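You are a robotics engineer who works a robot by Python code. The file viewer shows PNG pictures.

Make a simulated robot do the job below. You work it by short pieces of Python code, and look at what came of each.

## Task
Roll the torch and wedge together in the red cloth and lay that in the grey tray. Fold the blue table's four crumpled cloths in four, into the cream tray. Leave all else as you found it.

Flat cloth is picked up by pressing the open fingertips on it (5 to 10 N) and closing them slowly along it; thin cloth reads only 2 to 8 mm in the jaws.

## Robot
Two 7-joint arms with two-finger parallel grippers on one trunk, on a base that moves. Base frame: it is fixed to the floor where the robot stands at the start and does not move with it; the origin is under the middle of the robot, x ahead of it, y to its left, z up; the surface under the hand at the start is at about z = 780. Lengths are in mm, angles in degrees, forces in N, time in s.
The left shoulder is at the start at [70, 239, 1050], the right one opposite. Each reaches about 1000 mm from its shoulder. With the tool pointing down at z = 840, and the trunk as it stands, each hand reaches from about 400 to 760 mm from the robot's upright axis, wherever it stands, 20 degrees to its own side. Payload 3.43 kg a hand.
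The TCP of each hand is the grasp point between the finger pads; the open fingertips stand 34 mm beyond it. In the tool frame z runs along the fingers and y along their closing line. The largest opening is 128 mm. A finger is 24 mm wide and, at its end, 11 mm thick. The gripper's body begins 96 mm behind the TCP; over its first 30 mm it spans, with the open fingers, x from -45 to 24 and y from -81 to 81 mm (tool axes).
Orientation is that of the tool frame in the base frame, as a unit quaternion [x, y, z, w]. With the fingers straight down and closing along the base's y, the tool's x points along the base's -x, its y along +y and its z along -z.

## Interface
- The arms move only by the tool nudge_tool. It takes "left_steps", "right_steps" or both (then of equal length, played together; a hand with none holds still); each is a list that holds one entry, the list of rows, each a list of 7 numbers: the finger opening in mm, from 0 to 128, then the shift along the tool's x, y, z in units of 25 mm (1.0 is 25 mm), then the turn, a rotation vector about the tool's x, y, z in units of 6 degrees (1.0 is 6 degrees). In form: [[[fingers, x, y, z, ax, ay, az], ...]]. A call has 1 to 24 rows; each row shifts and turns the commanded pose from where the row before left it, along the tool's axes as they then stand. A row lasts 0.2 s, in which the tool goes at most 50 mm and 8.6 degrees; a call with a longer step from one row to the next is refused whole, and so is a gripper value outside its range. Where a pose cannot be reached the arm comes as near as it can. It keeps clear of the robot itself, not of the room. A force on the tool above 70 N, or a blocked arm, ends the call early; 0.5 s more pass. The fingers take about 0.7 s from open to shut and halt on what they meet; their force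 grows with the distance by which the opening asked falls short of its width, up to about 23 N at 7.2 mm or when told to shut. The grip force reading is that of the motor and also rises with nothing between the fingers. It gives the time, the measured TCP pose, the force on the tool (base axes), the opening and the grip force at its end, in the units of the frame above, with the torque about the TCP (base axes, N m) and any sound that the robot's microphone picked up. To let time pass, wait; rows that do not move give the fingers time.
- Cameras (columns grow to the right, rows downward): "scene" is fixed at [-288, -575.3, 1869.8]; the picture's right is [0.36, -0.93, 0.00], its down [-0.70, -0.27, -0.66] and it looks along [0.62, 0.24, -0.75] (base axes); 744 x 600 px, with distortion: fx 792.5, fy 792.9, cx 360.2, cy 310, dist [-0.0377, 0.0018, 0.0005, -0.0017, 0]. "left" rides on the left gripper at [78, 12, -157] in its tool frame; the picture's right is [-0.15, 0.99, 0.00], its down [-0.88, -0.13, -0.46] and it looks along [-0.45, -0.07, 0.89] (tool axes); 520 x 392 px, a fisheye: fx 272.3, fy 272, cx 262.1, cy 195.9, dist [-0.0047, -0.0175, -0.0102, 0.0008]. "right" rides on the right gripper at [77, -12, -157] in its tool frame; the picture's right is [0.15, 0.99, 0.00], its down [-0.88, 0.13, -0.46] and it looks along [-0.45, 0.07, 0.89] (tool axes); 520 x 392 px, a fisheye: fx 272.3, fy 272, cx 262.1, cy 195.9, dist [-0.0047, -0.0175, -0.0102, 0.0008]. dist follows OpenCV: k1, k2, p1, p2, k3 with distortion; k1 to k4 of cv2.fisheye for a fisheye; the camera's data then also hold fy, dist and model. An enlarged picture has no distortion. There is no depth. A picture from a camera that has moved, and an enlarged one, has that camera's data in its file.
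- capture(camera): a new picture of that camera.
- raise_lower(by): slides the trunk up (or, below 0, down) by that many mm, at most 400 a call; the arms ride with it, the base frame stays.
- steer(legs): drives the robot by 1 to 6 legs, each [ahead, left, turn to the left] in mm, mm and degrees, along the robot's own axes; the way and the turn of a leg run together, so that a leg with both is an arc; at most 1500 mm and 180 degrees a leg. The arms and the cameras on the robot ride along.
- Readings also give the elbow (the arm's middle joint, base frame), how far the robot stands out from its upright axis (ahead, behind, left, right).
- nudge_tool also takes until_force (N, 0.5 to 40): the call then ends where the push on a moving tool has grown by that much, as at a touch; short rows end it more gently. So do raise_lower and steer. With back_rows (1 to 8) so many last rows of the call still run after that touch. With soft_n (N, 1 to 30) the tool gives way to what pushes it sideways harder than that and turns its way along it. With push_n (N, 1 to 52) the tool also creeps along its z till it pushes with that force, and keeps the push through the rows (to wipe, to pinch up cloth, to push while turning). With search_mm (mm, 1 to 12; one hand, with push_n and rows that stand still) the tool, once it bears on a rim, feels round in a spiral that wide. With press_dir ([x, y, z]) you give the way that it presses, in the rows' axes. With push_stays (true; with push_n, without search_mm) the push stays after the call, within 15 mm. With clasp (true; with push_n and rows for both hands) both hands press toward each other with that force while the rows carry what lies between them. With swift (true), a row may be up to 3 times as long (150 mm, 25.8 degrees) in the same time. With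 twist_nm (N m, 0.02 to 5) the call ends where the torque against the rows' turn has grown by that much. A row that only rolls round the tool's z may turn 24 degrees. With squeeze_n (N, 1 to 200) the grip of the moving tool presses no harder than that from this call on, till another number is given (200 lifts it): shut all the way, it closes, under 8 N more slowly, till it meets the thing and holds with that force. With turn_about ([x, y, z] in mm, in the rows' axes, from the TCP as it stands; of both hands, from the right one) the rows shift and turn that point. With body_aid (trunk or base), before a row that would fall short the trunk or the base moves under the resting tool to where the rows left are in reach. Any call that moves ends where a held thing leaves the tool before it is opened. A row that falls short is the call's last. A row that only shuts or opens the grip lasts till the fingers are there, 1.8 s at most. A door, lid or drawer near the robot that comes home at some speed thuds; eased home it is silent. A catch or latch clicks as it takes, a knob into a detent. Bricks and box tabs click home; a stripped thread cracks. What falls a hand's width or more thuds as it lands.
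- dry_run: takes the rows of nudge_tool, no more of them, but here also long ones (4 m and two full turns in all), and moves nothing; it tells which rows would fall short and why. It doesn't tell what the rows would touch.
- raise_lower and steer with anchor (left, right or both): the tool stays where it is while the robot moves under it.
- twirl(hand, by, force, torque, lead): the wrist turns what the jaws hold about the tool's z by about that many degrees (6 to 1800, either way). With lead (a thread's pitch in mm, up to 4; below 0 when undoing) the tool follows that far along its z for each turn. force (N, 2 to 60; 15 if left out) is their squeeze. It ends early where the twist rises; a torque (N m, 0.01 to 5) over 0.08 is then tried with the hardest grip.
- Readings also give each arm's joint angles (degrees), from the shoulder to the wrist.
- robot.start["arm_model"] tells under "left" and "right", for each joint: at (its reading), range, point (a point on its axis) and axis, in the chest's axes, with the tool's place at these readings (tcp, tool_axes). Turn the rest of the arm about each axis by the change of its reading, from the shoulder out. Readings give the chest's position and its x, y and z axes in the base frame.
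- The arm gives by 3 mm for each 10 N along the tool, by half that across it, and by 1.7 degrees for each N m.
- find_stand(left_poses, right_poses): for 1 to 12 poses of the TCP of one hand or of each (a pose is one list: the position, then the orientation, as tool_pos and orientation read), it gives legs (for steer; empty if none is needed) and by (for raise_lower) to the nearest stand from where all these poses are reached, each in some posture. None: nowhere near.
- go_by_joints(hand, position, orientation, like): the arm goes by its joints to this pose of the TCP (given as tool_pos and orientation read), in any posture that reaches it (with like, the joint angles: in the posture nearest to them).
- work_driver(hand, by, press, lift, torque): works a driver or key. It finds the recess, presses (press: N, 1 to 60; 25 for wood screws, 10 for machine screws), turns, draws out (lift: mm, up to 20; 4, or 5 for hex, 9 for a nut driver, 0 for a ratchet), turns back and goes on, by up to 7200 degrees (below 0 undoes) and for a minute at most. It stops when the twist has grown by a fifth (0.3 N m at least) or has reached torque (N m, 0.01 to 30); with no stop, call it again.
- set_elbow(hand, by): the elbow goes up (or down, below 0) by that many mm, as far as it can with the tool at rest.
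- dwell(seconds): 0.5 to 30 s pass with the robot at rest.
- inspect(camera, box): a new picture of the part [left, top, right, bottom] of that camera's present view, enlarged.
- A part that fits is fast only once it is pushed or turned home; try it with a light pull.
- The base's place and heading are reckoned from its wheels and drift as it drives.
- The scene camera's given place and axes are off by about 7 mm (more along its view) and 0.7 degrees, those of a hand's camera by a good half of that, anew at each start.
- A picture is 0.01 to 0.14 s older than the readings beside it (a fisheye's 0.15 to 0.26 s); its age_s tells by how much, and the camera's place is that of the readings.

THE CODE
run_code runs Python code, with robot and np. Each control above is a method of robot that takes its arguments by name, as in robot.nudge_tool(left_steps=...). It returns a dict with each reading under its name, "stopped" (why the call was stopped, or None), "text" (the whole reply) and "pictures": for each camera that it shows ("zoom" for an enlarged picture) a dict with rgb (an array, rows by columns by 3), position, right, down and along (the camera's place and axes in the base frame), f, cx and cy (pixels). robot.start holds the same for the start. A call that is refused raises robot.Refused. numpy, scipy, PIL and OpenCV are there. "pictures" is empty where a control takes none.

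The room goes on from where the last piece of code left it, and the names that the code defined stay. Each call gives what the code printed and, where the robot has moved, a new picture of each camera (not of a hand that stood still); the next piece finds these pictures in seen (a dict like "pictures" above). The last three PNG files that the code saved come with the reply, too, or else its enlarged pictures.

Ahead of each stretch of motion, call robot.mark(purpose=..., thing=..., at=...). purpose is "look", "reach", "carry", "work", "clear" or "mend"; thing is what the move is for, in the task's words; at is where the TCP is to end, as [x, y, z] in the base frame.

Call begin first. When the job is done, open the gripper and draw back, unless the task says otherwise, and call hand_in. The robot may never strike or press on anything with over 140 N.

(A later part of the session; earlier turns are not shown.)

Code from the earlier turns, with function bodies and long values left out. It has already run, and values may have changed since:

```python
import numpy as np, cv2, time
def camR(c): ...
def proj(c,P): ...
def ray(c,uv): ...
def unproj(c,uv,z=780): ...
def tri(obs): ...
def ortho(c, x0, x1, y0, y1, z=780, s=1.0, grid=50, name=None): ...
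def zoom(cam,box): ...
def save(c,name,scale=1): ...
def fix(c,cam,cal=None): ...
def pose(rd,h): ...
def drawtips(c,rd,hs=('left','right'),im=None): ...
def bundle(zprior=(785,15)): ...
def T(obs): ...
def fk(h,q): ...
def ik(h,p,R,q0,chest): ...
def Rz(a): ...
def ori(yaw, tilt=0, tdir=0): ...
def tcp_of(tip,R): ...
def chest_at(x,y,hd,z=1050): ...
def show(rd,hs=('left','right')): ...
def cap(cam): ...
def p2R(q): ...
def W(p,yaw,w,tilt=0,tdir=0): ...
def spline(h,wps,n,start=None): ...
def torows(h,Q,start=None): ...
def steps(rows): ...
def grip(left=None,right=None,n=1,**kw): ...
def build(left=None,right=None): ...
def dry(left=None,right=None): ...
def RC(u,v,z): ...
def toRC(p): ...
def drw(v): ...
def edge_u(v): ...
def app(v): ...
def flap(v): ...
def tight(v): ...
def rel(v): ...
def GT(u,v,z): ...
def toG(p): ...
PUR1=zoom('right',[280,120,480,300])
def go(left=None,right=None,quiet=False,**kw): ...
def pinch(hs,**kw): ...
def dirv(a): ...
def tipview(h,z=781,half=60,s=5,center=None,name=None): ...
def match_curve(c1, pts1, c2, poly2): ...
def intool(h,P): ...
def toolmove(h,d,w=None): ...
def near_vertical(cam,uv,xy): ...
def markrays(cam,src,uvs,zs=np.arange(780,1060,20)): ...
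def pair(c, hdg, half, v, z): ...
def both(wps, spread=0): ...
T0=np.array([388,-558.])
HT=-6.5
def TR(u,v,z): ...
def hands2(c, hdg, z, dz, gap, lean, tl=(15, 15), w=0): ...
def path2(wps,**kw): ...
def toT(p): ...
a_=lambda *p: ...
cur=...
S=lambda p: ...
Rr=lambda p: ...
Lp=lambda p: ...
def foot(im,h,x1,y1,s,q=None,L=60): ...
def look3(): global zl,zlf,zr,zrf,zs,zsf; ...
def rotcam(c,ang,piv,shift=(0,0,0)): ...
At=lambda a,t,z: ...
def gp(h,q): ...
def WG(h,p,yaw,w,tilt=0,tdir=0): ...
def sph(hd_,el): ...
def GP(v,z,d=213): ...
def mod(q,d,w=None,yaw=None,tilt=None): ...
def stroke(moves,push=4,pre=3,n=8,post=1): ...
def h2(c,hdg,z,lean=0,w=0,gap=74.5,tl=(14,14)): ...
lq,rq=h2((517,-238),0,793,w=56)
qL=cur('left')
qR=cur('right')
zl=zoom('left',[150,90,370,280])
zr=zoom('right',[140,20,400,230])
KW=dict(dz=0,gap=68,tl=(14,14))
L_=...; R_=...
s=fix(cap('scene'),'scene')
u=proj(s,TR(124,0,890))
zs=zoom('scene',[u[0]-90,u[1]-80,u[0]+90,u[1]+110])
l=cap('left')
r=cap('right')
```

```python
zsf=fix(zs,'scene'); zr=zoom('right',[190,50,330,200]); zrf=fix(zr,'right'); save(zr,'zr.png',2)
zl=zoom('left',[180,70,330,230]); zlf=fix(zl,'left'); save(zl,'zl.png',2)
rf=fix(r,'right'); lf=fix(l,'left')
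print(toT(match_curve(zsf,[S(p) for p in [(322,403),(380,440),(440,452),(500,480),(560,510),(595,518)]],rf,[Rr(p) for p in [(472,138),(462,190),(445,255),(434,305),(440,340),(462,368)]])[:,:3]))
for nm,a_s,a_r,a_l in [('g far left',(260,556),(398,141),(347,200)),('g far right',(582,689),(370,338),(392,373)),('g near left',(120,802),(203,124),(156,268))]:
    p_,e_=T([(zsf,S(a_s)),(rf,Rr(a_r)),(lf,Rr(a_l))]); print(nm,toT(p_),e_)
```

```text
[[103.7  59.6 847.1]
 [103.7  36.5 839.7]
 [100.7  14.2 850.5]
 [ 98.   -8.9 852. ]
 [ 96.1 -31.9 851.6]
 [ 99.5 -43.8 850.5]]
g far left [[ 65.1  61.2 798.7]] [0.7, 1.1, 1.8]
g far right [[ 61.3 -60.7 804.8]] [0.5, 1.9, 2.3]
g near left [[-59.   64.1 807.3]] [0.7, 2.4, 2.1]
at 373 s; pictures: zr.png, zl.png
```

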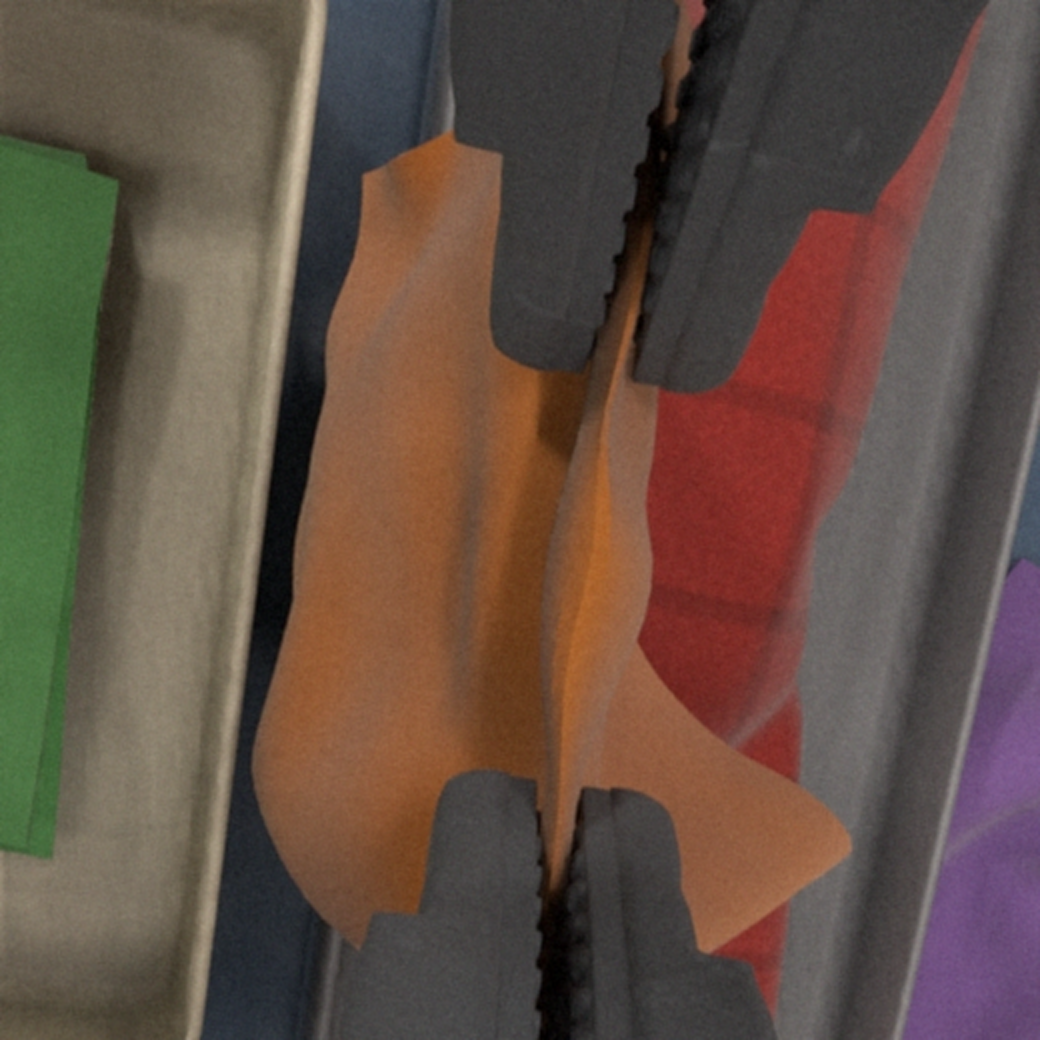

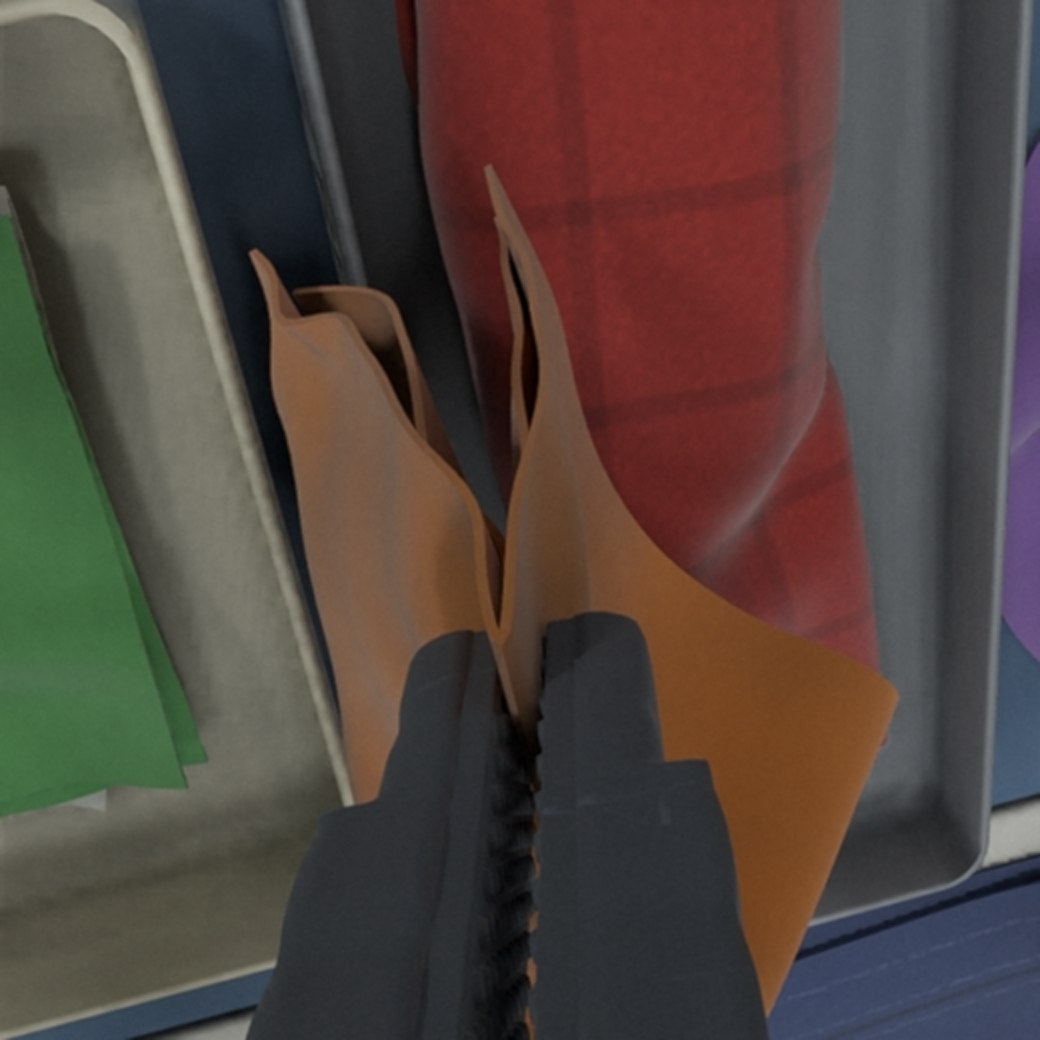

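```python
L_,R_=path2([(4,TR(134,0,0),HT,925,-12),(7,TR(113,0,0),HT,912,-13),(10,TR(74,0,0),HT,900,-16),(14,TR(27,0,0),HT,872,-20),(18,TR(-9,0,0),HT,843,-23),(22,TR(-38,0,0),HT,824,-24)],**KW)
dry(L_,R_)
robot.mark(purpose='carry',thing='orange cloth',at=[336,-552,854])
go(L_,R_); time.sleep(1.5)
l=cap('left'); r=cap('right'); 
def trayview(c,z=812,s=4,name=None):
    us=np.arange(110,-110,-1/s); vs=np.arange(110,-110,-1/s); U,V=np.meshgrid(us,vs,indexing='ij')
    Pp=np.r_[T0,0]+U[...,None]*dirv(HT)+V[...,None]*dirv(HT+90)+[0,0,z]
    uv=proj(c,Pp).astype(np.float32); im=cv2.remap(np.ascontiguousarray(c['rgb']),uv[...,0],uv[...,1],cv2.INTER_CUBIC); ov=im.copy()
    for k in range(-100,101,20):
        p_=int((110-k)*s); cv2.line(ov,(0,p_),(im.shape[1],p_),(255,255,255),1); cv2.line(ov,(p_,0),(p_,im.shape[0]),(255,255,255),1)
    im=cv2.addWeighted(ov,0.2,im,0.8,0)
    for k in range(-100,101,20):
        p_=int((110-k)*s); cv2.putText(im,str(k),(1,p_+4),0,0.38,(255,255,0),1,cv2.LINE_AA); cv2.putText(im,str(k),(p_-10,11),0,0.38,(255,255,0),1,cv2.LINE_AA)
    if name: save(im,name)
    return im
save(np.hstack([trayview(fix(l,'left'),s=3),trayview(fix(r,'right'),s=3)]),'o.png'); save(l,'l.png',2); save(r,'r.png',2)
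```

```text
22 rows every row is in reach
rows 22 t 378.9 stopped: None
  left tip [ 355.  -518.3  824.2] z [ 0.36 -0.28 -0.89] y [ 0.91 -0.11  0.4 ] w 3.6 g 23.2 F [2.3, -0.6, -1.1] q [96, -21, -92, 102, 67, -86, 32]
  right tip [ 347.9 -585.1  824.4] z [ 0.42  0.2  -0.89] y [ 0.91 -0.11  0.4 ] w 3.6 g 22.8 F [0.4, -0.4, 0.3] q [94, 97, -90, 144, -95, 66, -44]
at 379 s; pictures: scene, right, left, o.png, l.png, r.png
```

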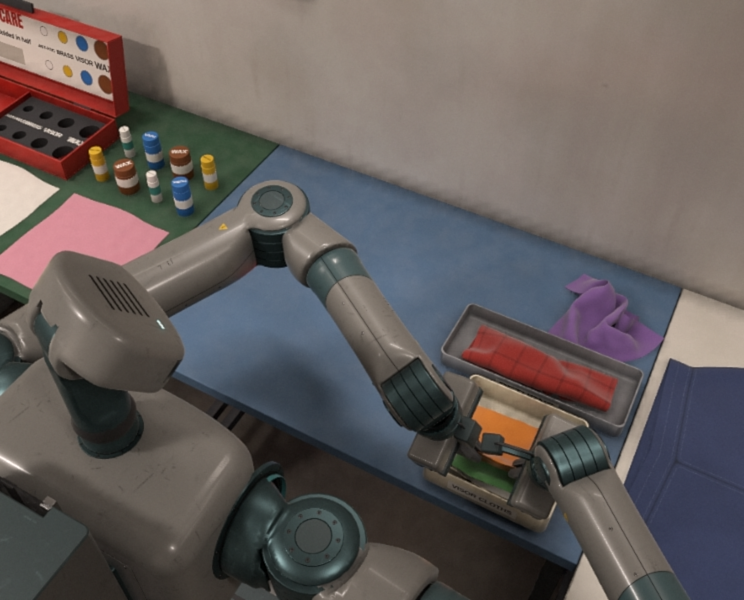

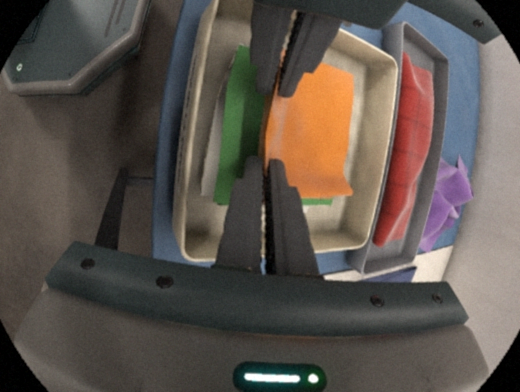

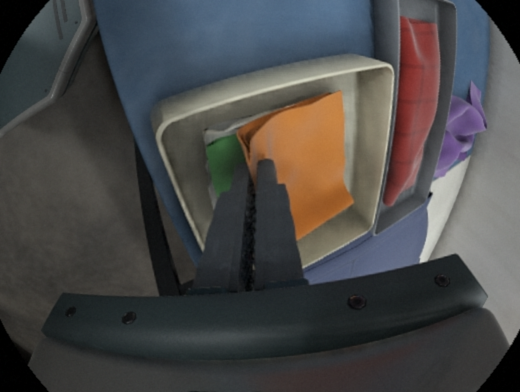

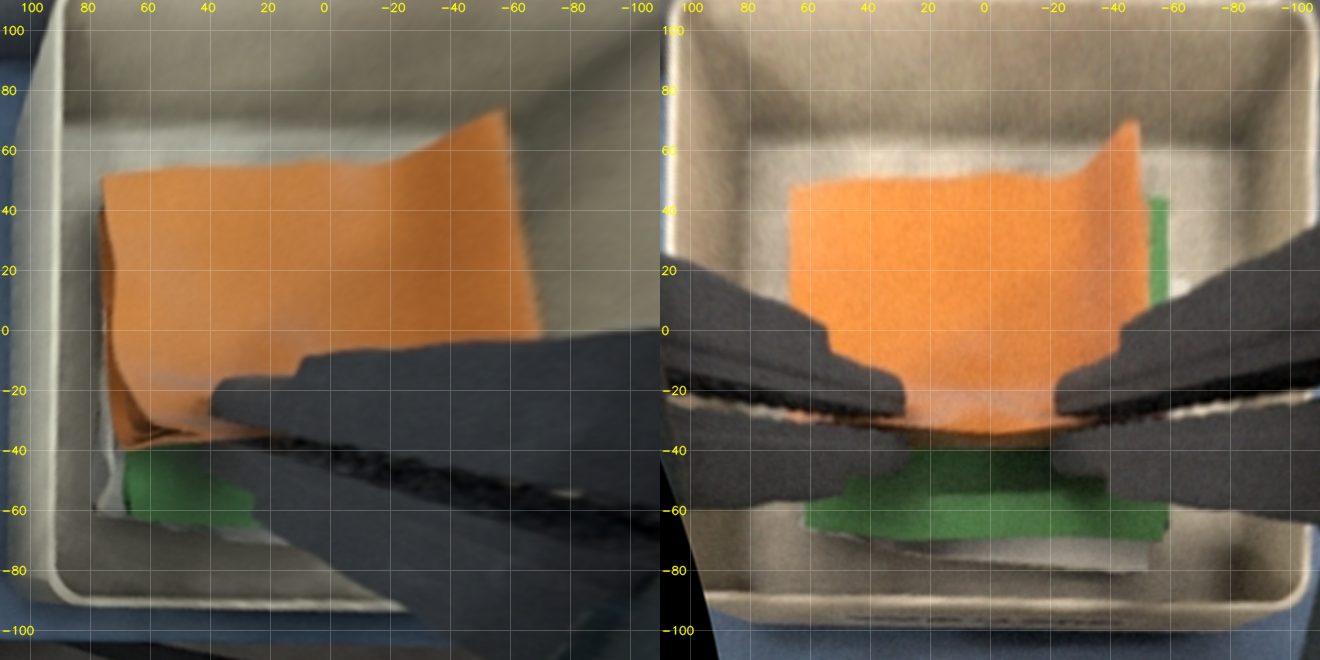

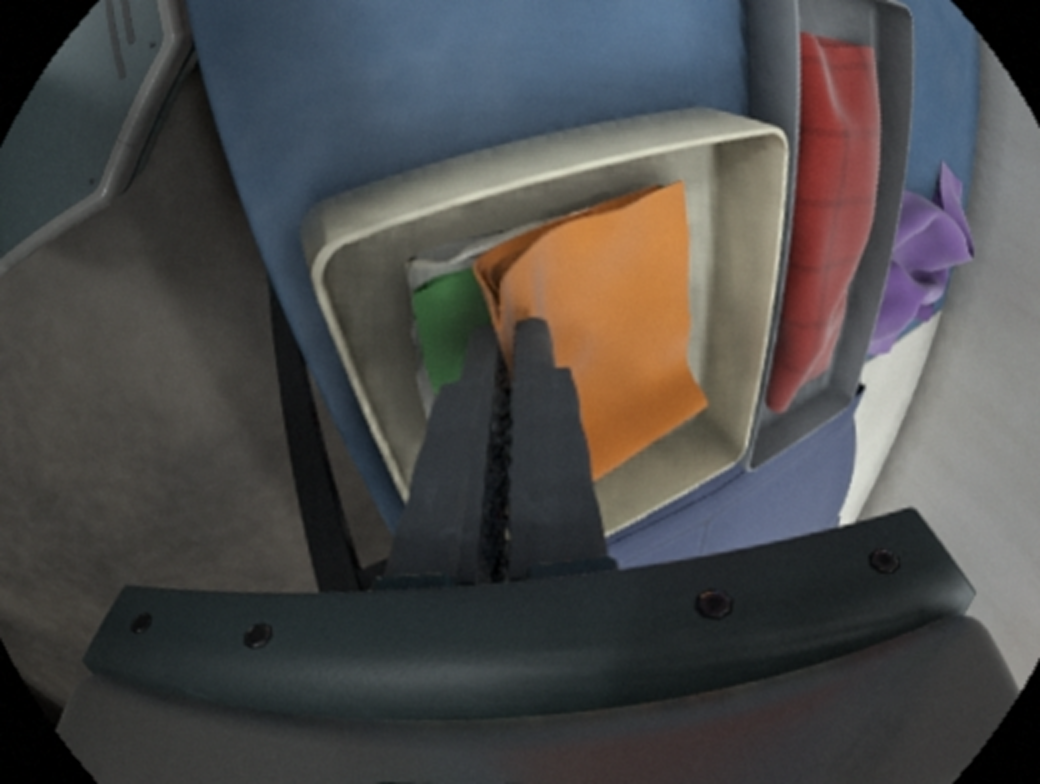

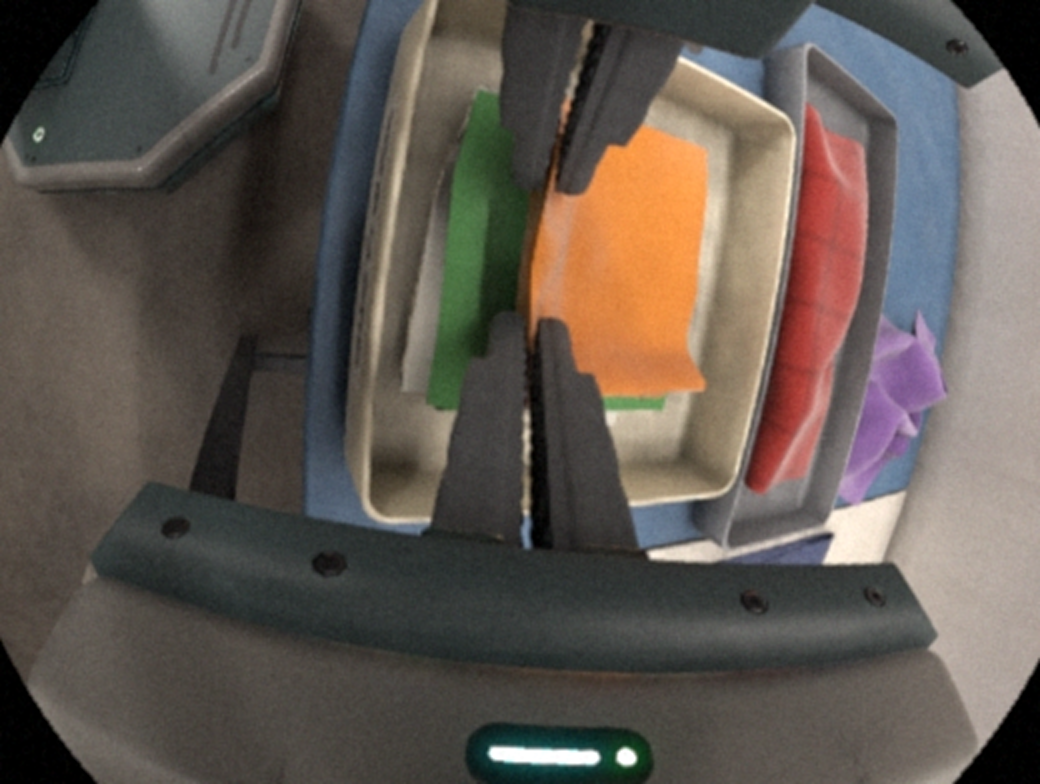

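```python
zl=zoom('left',[225,75,365,215]); save(zl,'zl.png',2)
zr=zoom('right',[290,130,380,220]); save(zr,'zr.png',1.6)
zs=zoom('scene',[460,380,570,490]); save(zs,'zs.png',1.3)
```

```text
at 379 s; pictures: zl.png, zr.png, zs.png
```

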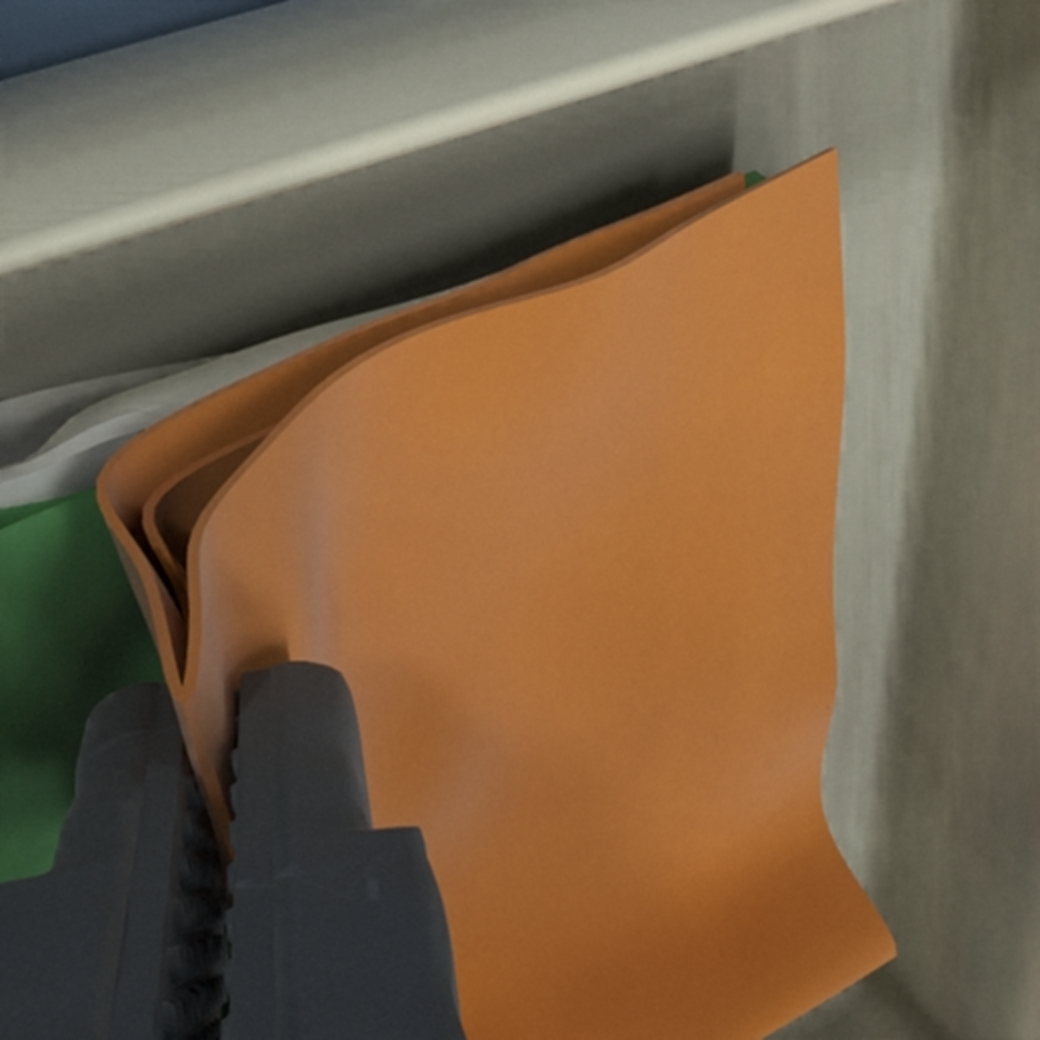

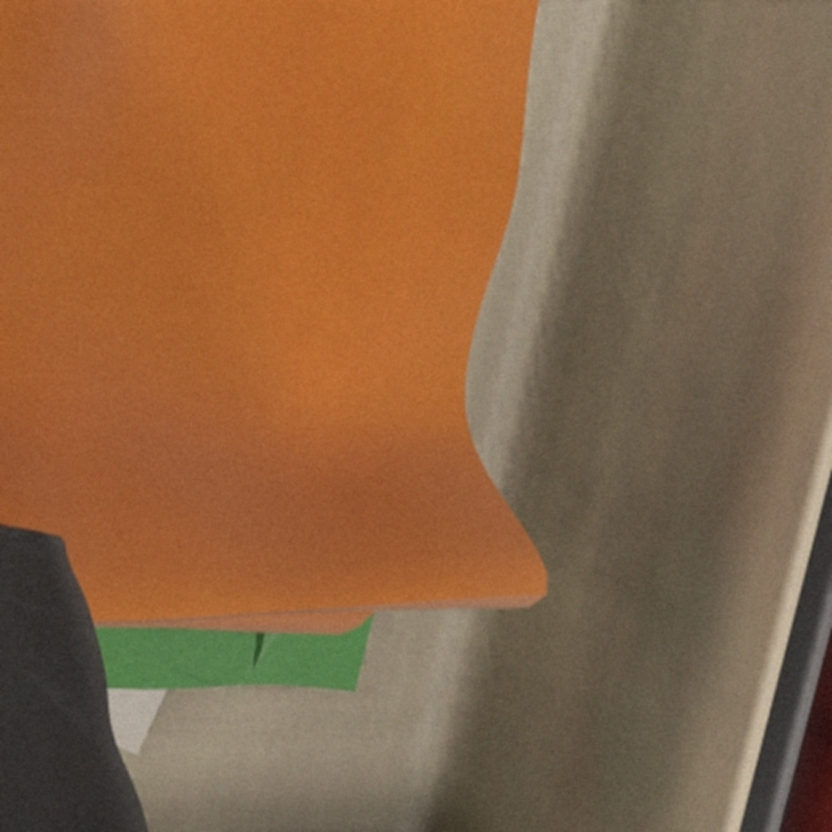

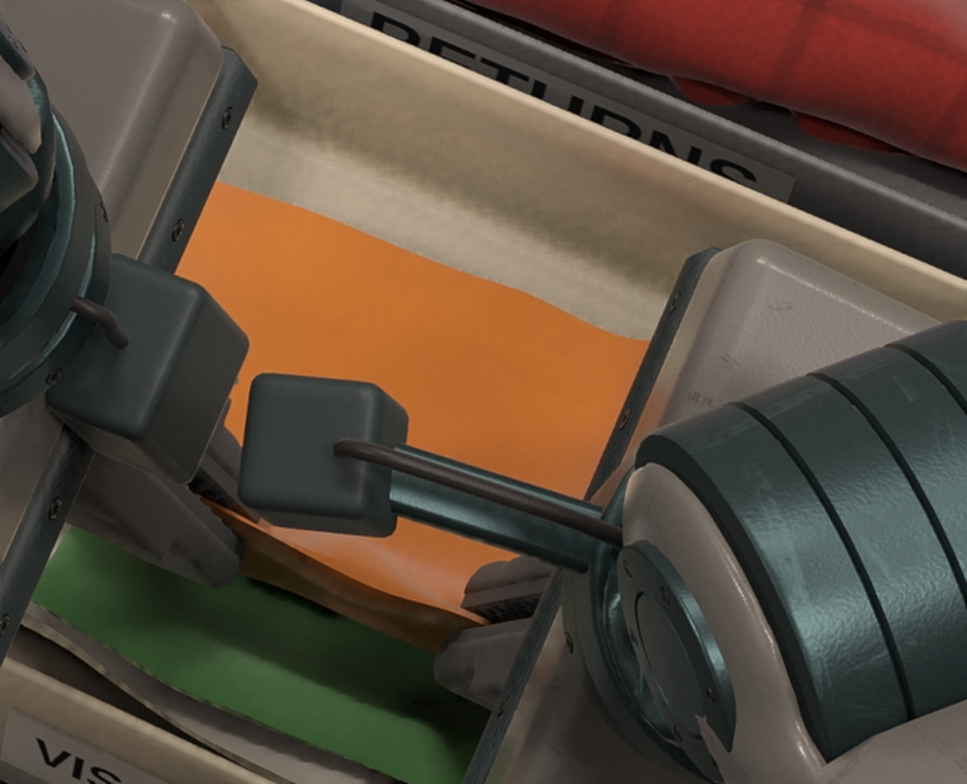

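```python
zs=zoom('scene',[545,265,670,370]); ZSP=fix(zs,'scene'); save(zs,'zs.png',1.5)
save(PUR1,'p1.png',1.8)
save(np.hstack([ortho(ZSP,620,870,-790,-540,z=782,s=2.6,grid=20),ortho(rf,620,870,-790,-540,z=782,s=2.6,grid=20)]),'o.png')
```

```text
at 379 s; pictures: zs.png, p1.png, o.png
```

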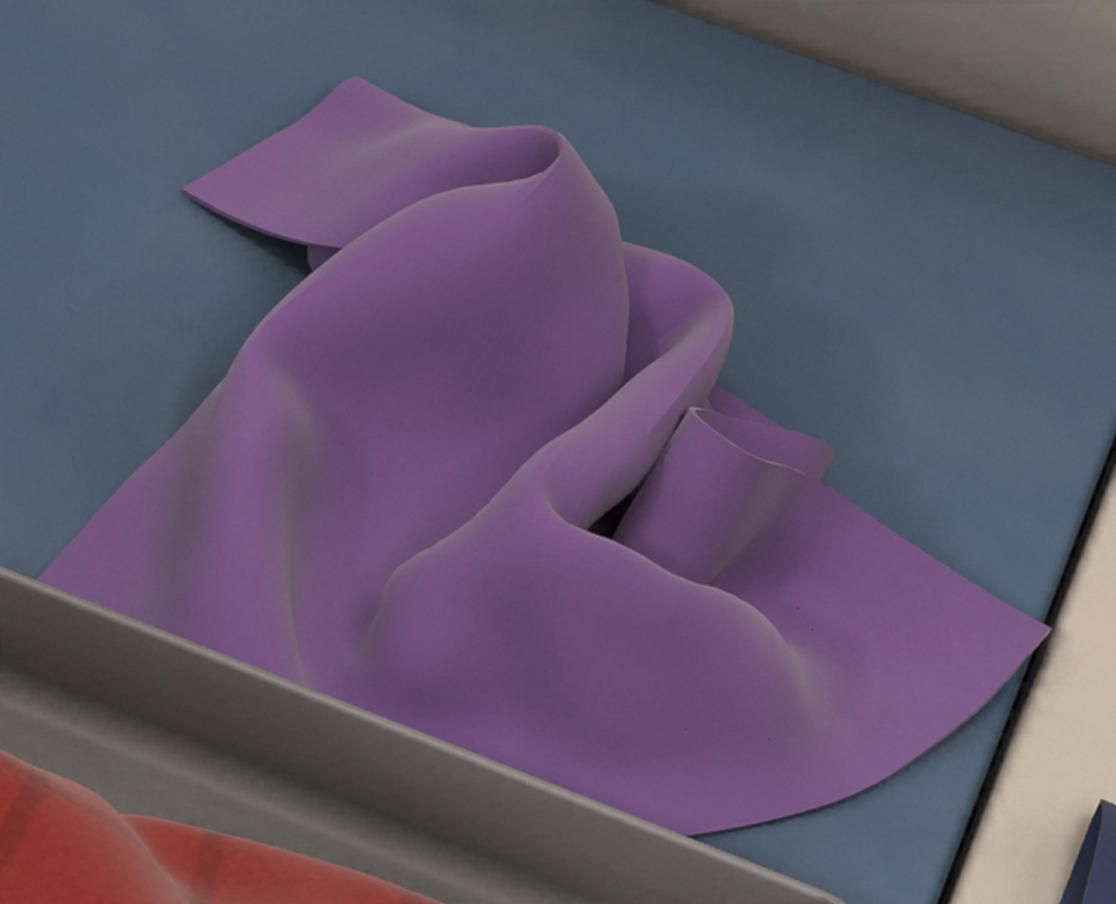

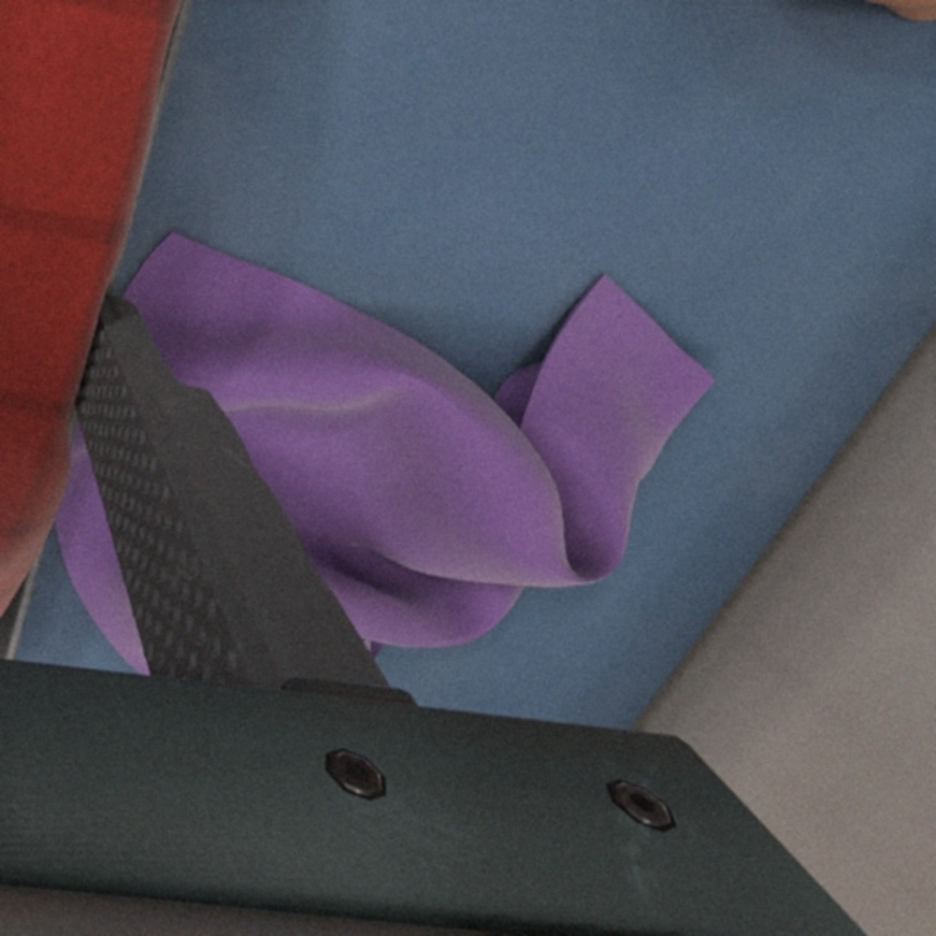

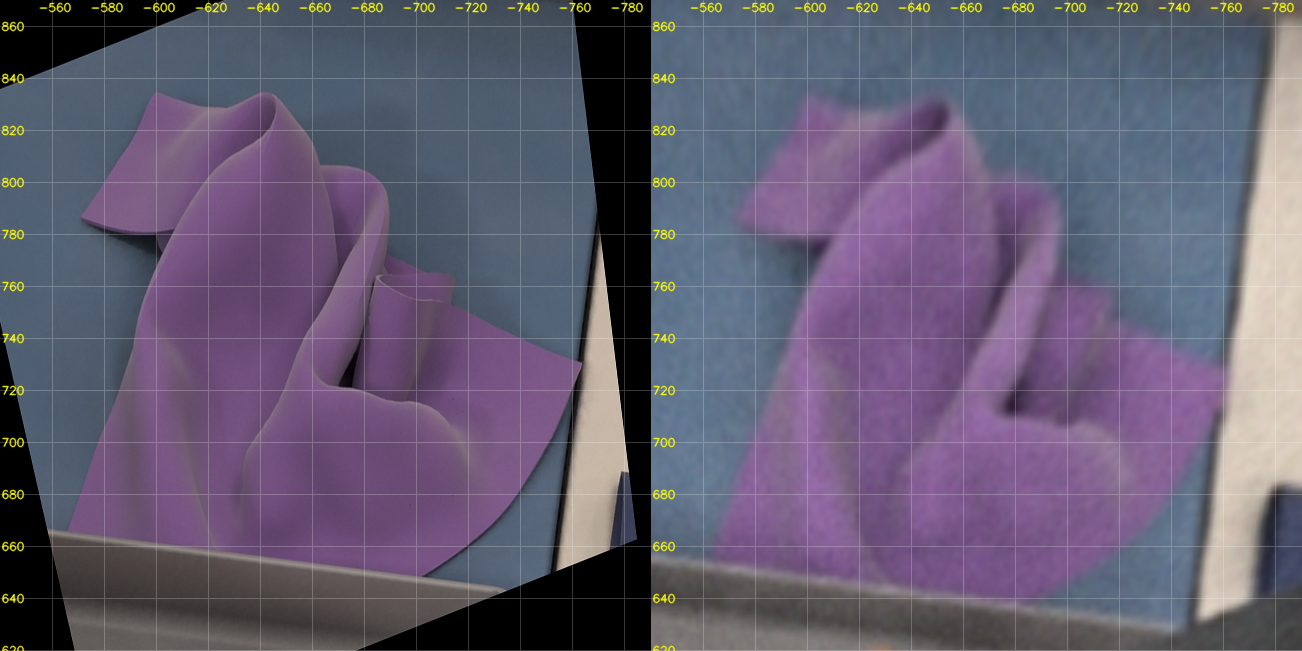

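```python
L_,R_=path2([(3,TR(-39,0,0),HT,824,-21,dict(w=20)),(7,TR(-54,0,0),HT,825,-11,dict(w=22)),(11,TR(-50,0,0),HT,885,-6,dict(w=24,gap=88))],**KW)
robot.mark(purpose='clear',thing='orange cloth',at=[335,-510,918])
dry(L_,R_); go(L_,R_); time.sleep(1)
l=cap('left'); r=cap('right')
save(np.hstack([trayview(fix(l,'left'),z=815,s=3),trayview(fix(r,'right'),z=815,s=3)]),'o.png')
zl=zoom('left',[200,60,360,220]); save(zl,'zl.png',1.8)
```

```text
11 rows every row is in reach
rows 11 t 381.7 stopped: None
  left tip [ 344.2 -506.6  885.9] z [ 0.07 -0.25 -0.96] y [ 0.99 -0.11  0.11] w 22.4 g 0.1 F [1.0, -0.9, -1.9] q [96, -17, -80, 95, 85, -88, 22]
  right tip [ 332.8 -596.1  885. ] z [ 0.13  0.22 -0.97] y [ 0.99 -0.11  0.11] w 22.8 g 0.1 F [-0.4, -0.5, -0.1] q [99, 88, -81, 132, -72, 89, -45]
at 382 s; pictures: scene, right, left, o.png, zl.png
```

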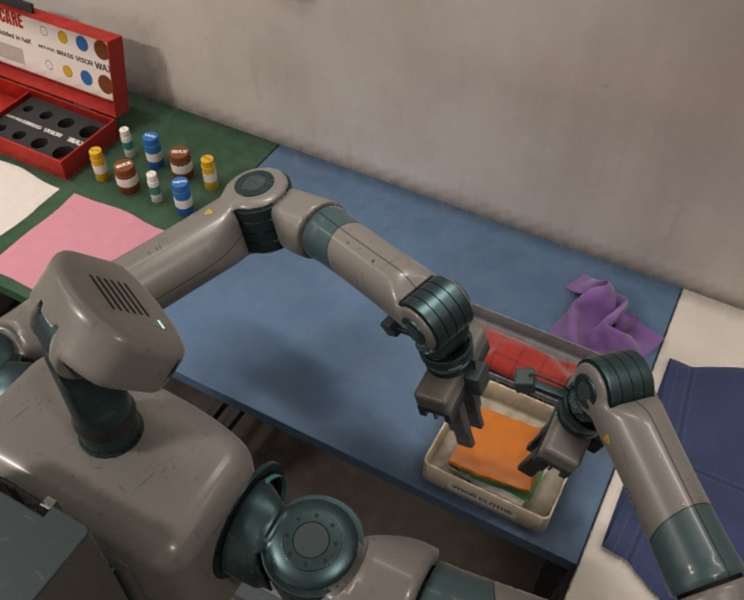

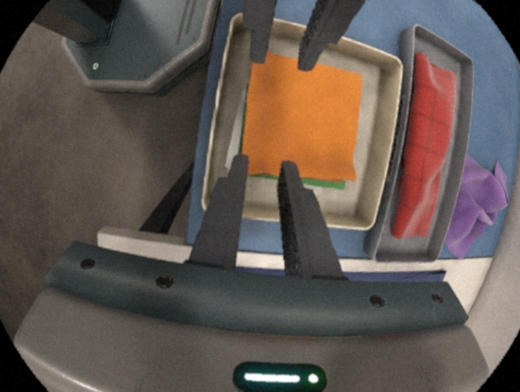

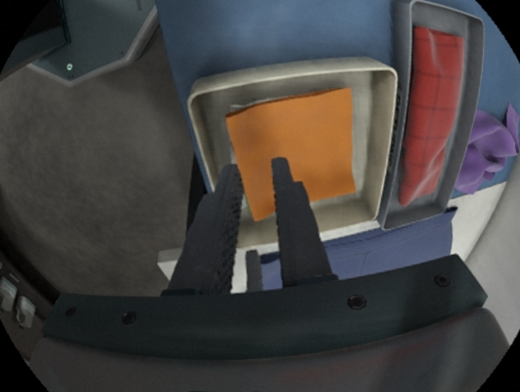

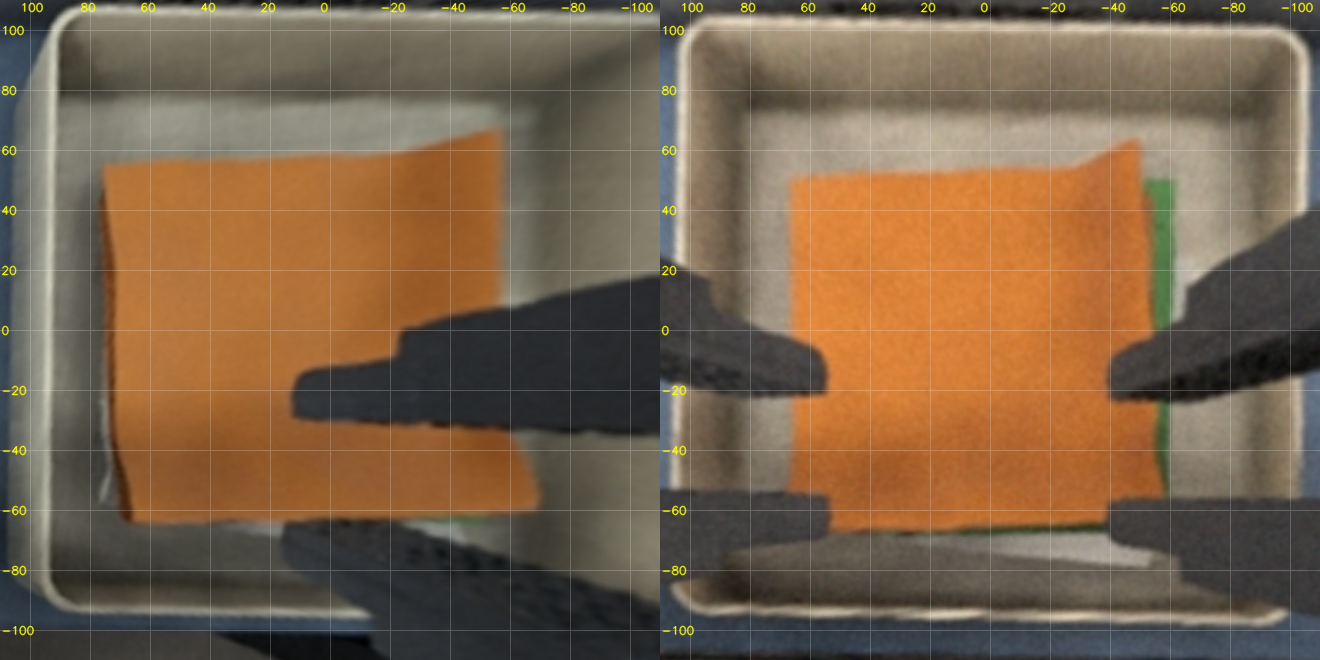

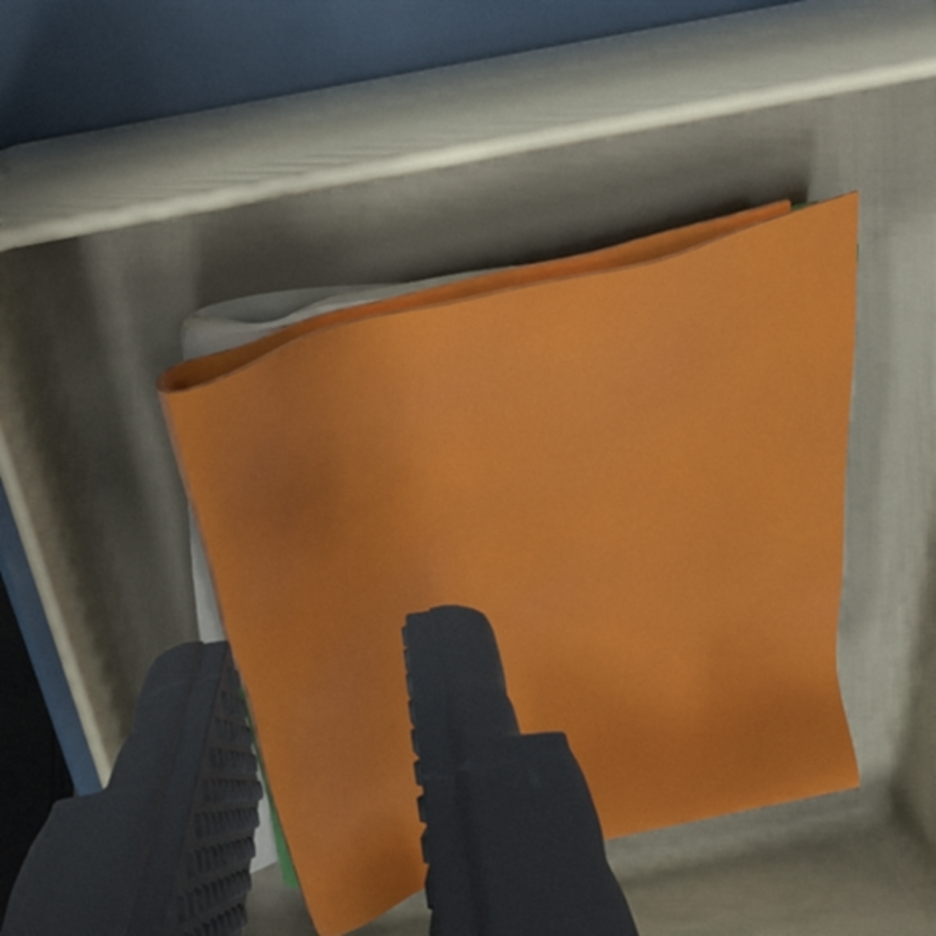

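```python
robot.mark(purpose='reach',thing='corner of the purple cloth',at=[716,-728,850])
R_=[(6,W((420,-650,912),-118,26,11,45)),(15,W((620,-715,890),-195,28,10,-35)),(23,W((719,-736,815),-250,28,15,-70))]
L_=[(6,W((420,-380,920),-80,22,10,-85)),(15,W((520,-190,932),-25,22,12,-78)),(23,W((560,-90,935),25,22,25,-75))]
dry(L_,R_)
```

```text
27 rows every row is in reach
at 382 s; pictures: scene
```

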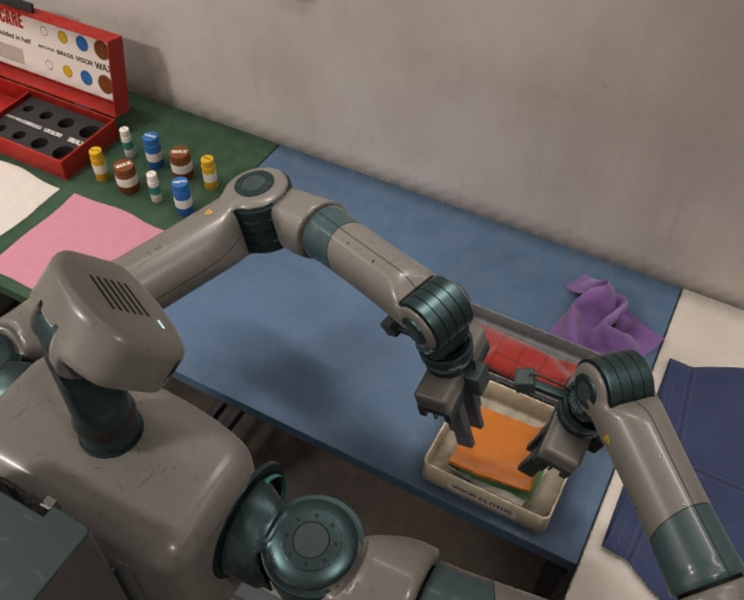

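```python
robot.mark(purpose='reach',thing='corner of the purple cloth',at=[716,-728,848])
go(L_,R_)
tipview('right',z=781,half=55,s=8,center=(720,-745),name='tv.png')
zs=zoom('scene',[600,290,690,375]); save(zs,'zs.png',1.2)
zr=zoom('right',[190,100,340,250]); save(zr,'zr.png',1.8)
```

```text
rows 27 t 388.8 stopped: None
  left tip [561.4 -90.  934.6] z [ 0.11 -0.41 -0.91] y [-0.39  0.82 -0.41] w 22.4 g 0.1 F [1.0, -0.9, -1.8] q [90, 47, -68, 116, 99, -84, 103]
  right tip [ 719.2 -736.1  813.3] z [ 0.09 -0.24 -0.97] y [-0.94 -0.34  0.  ] w 28.8 g 0.0 F [-0.4, 0.8, 0.7] q [94, 37, -96, 52, -100, 87, 78]
at 389 s; pictures: scene, right, left, tv.png, zs.png, zr.png
```

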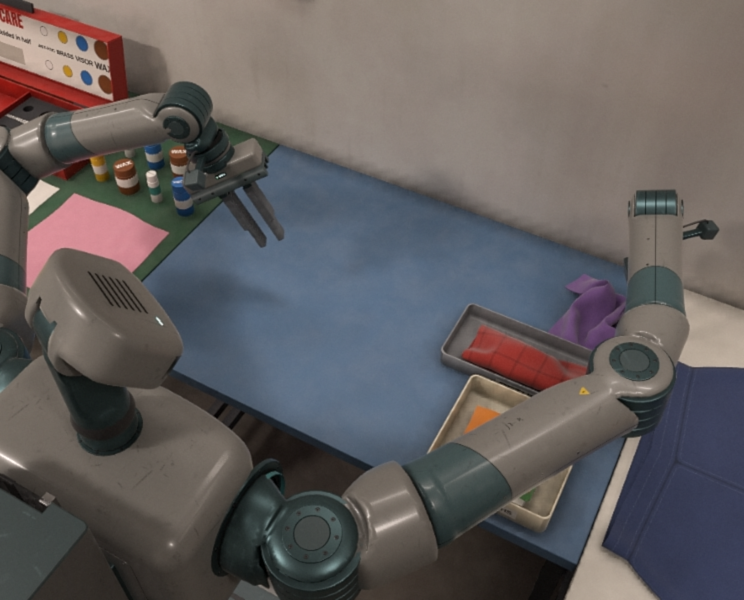

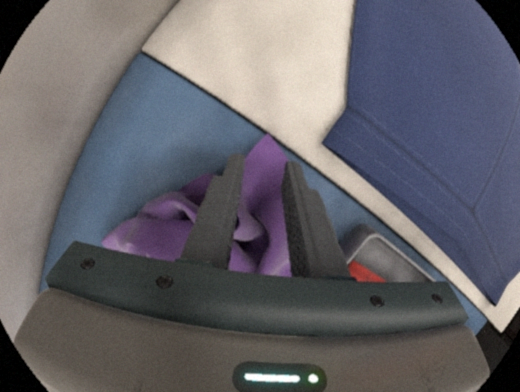

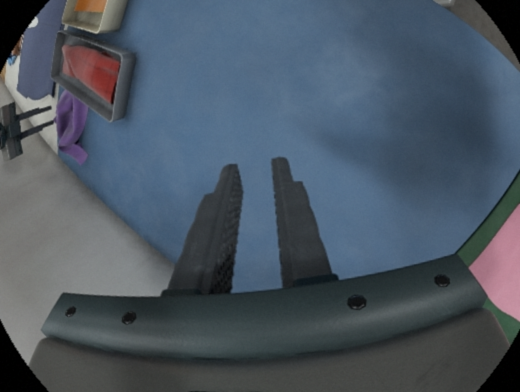

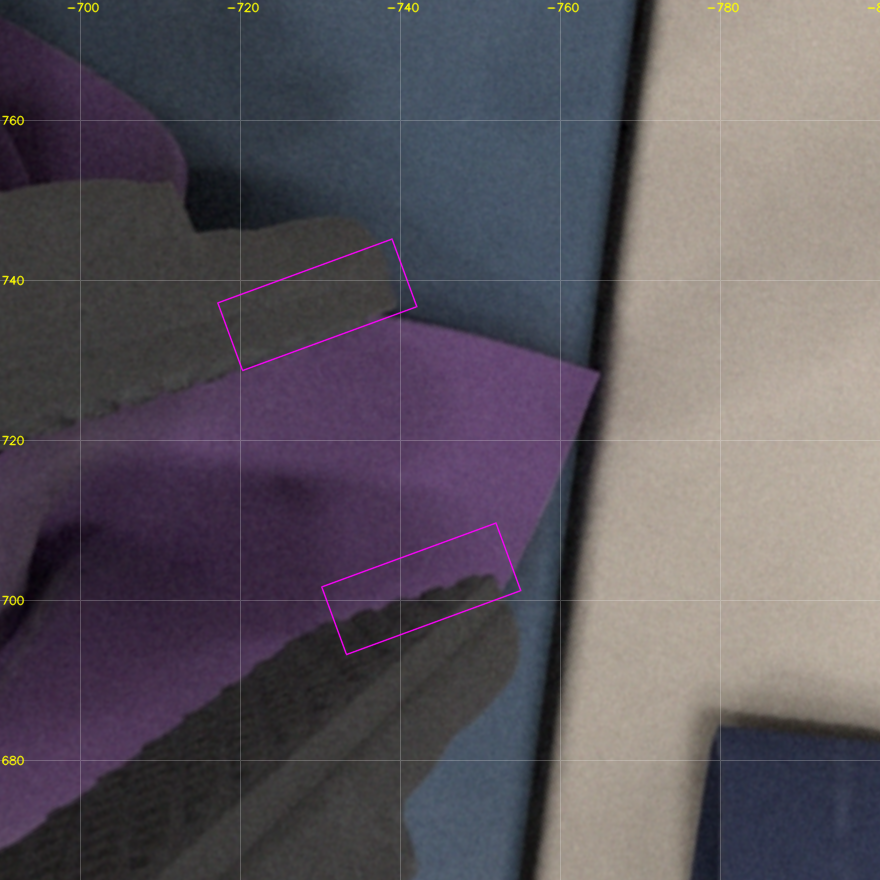

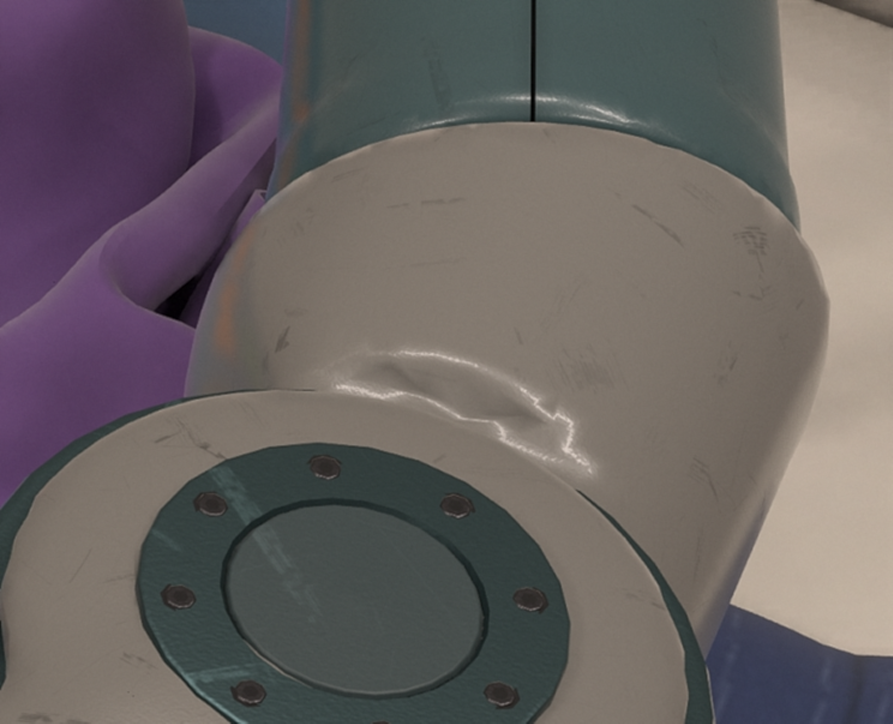

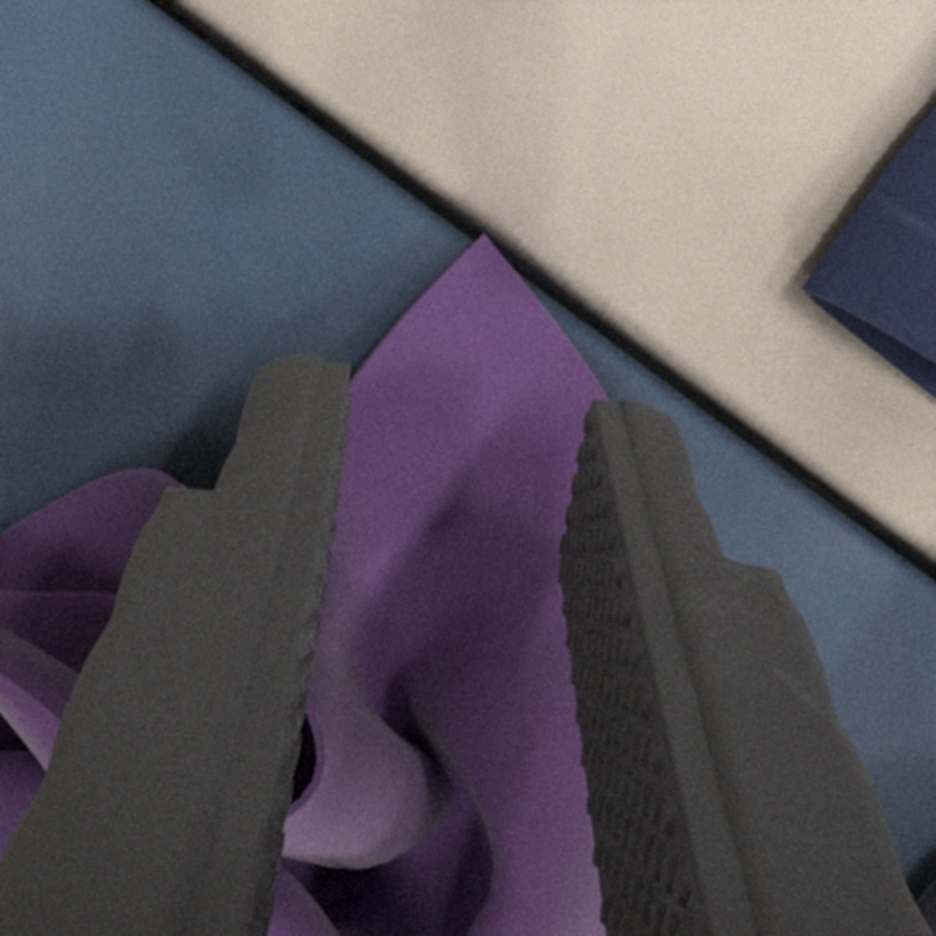

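```python
robot.mark(purpose='reach',thing='corner of the purple cloth',at=[718,-741,817])
R_=[(4,W((720.5,-747,786.5),-246,28,13,-66))]
dry(None,R_); go(None,R_)
pinch(['right'],push=7,pre=3,step=4)
zr=zoom('right',[215,115,315,215]); save(zr,'zr.png',1.6)
```

```text
4 rows every row is in reach
rows 4 t 390.0 stopped: None
  right tip [ 719.6 -747.7  786.6] z [ 0.09 -0.21 -0.97] y [-0.92 -0.4  -0.  ] w 28.8 g 0.0 F [-0.3, 1.1, 0.8] q [92, 38, -95, 49, -99, 84, 72]
t 395.4 stopped: None
  right tip [ 720.7 -747.4  783.8] z [ 0.09 -0.2  -0.98] y [-0.92 -0.4   0.  ] w 2.4 g 23.0 F [0.1, 0.9, 6.7] q [92, 37, -94, 47, -99, 84, 70]
at 395 s; pictures: scene, right, zr.png
```

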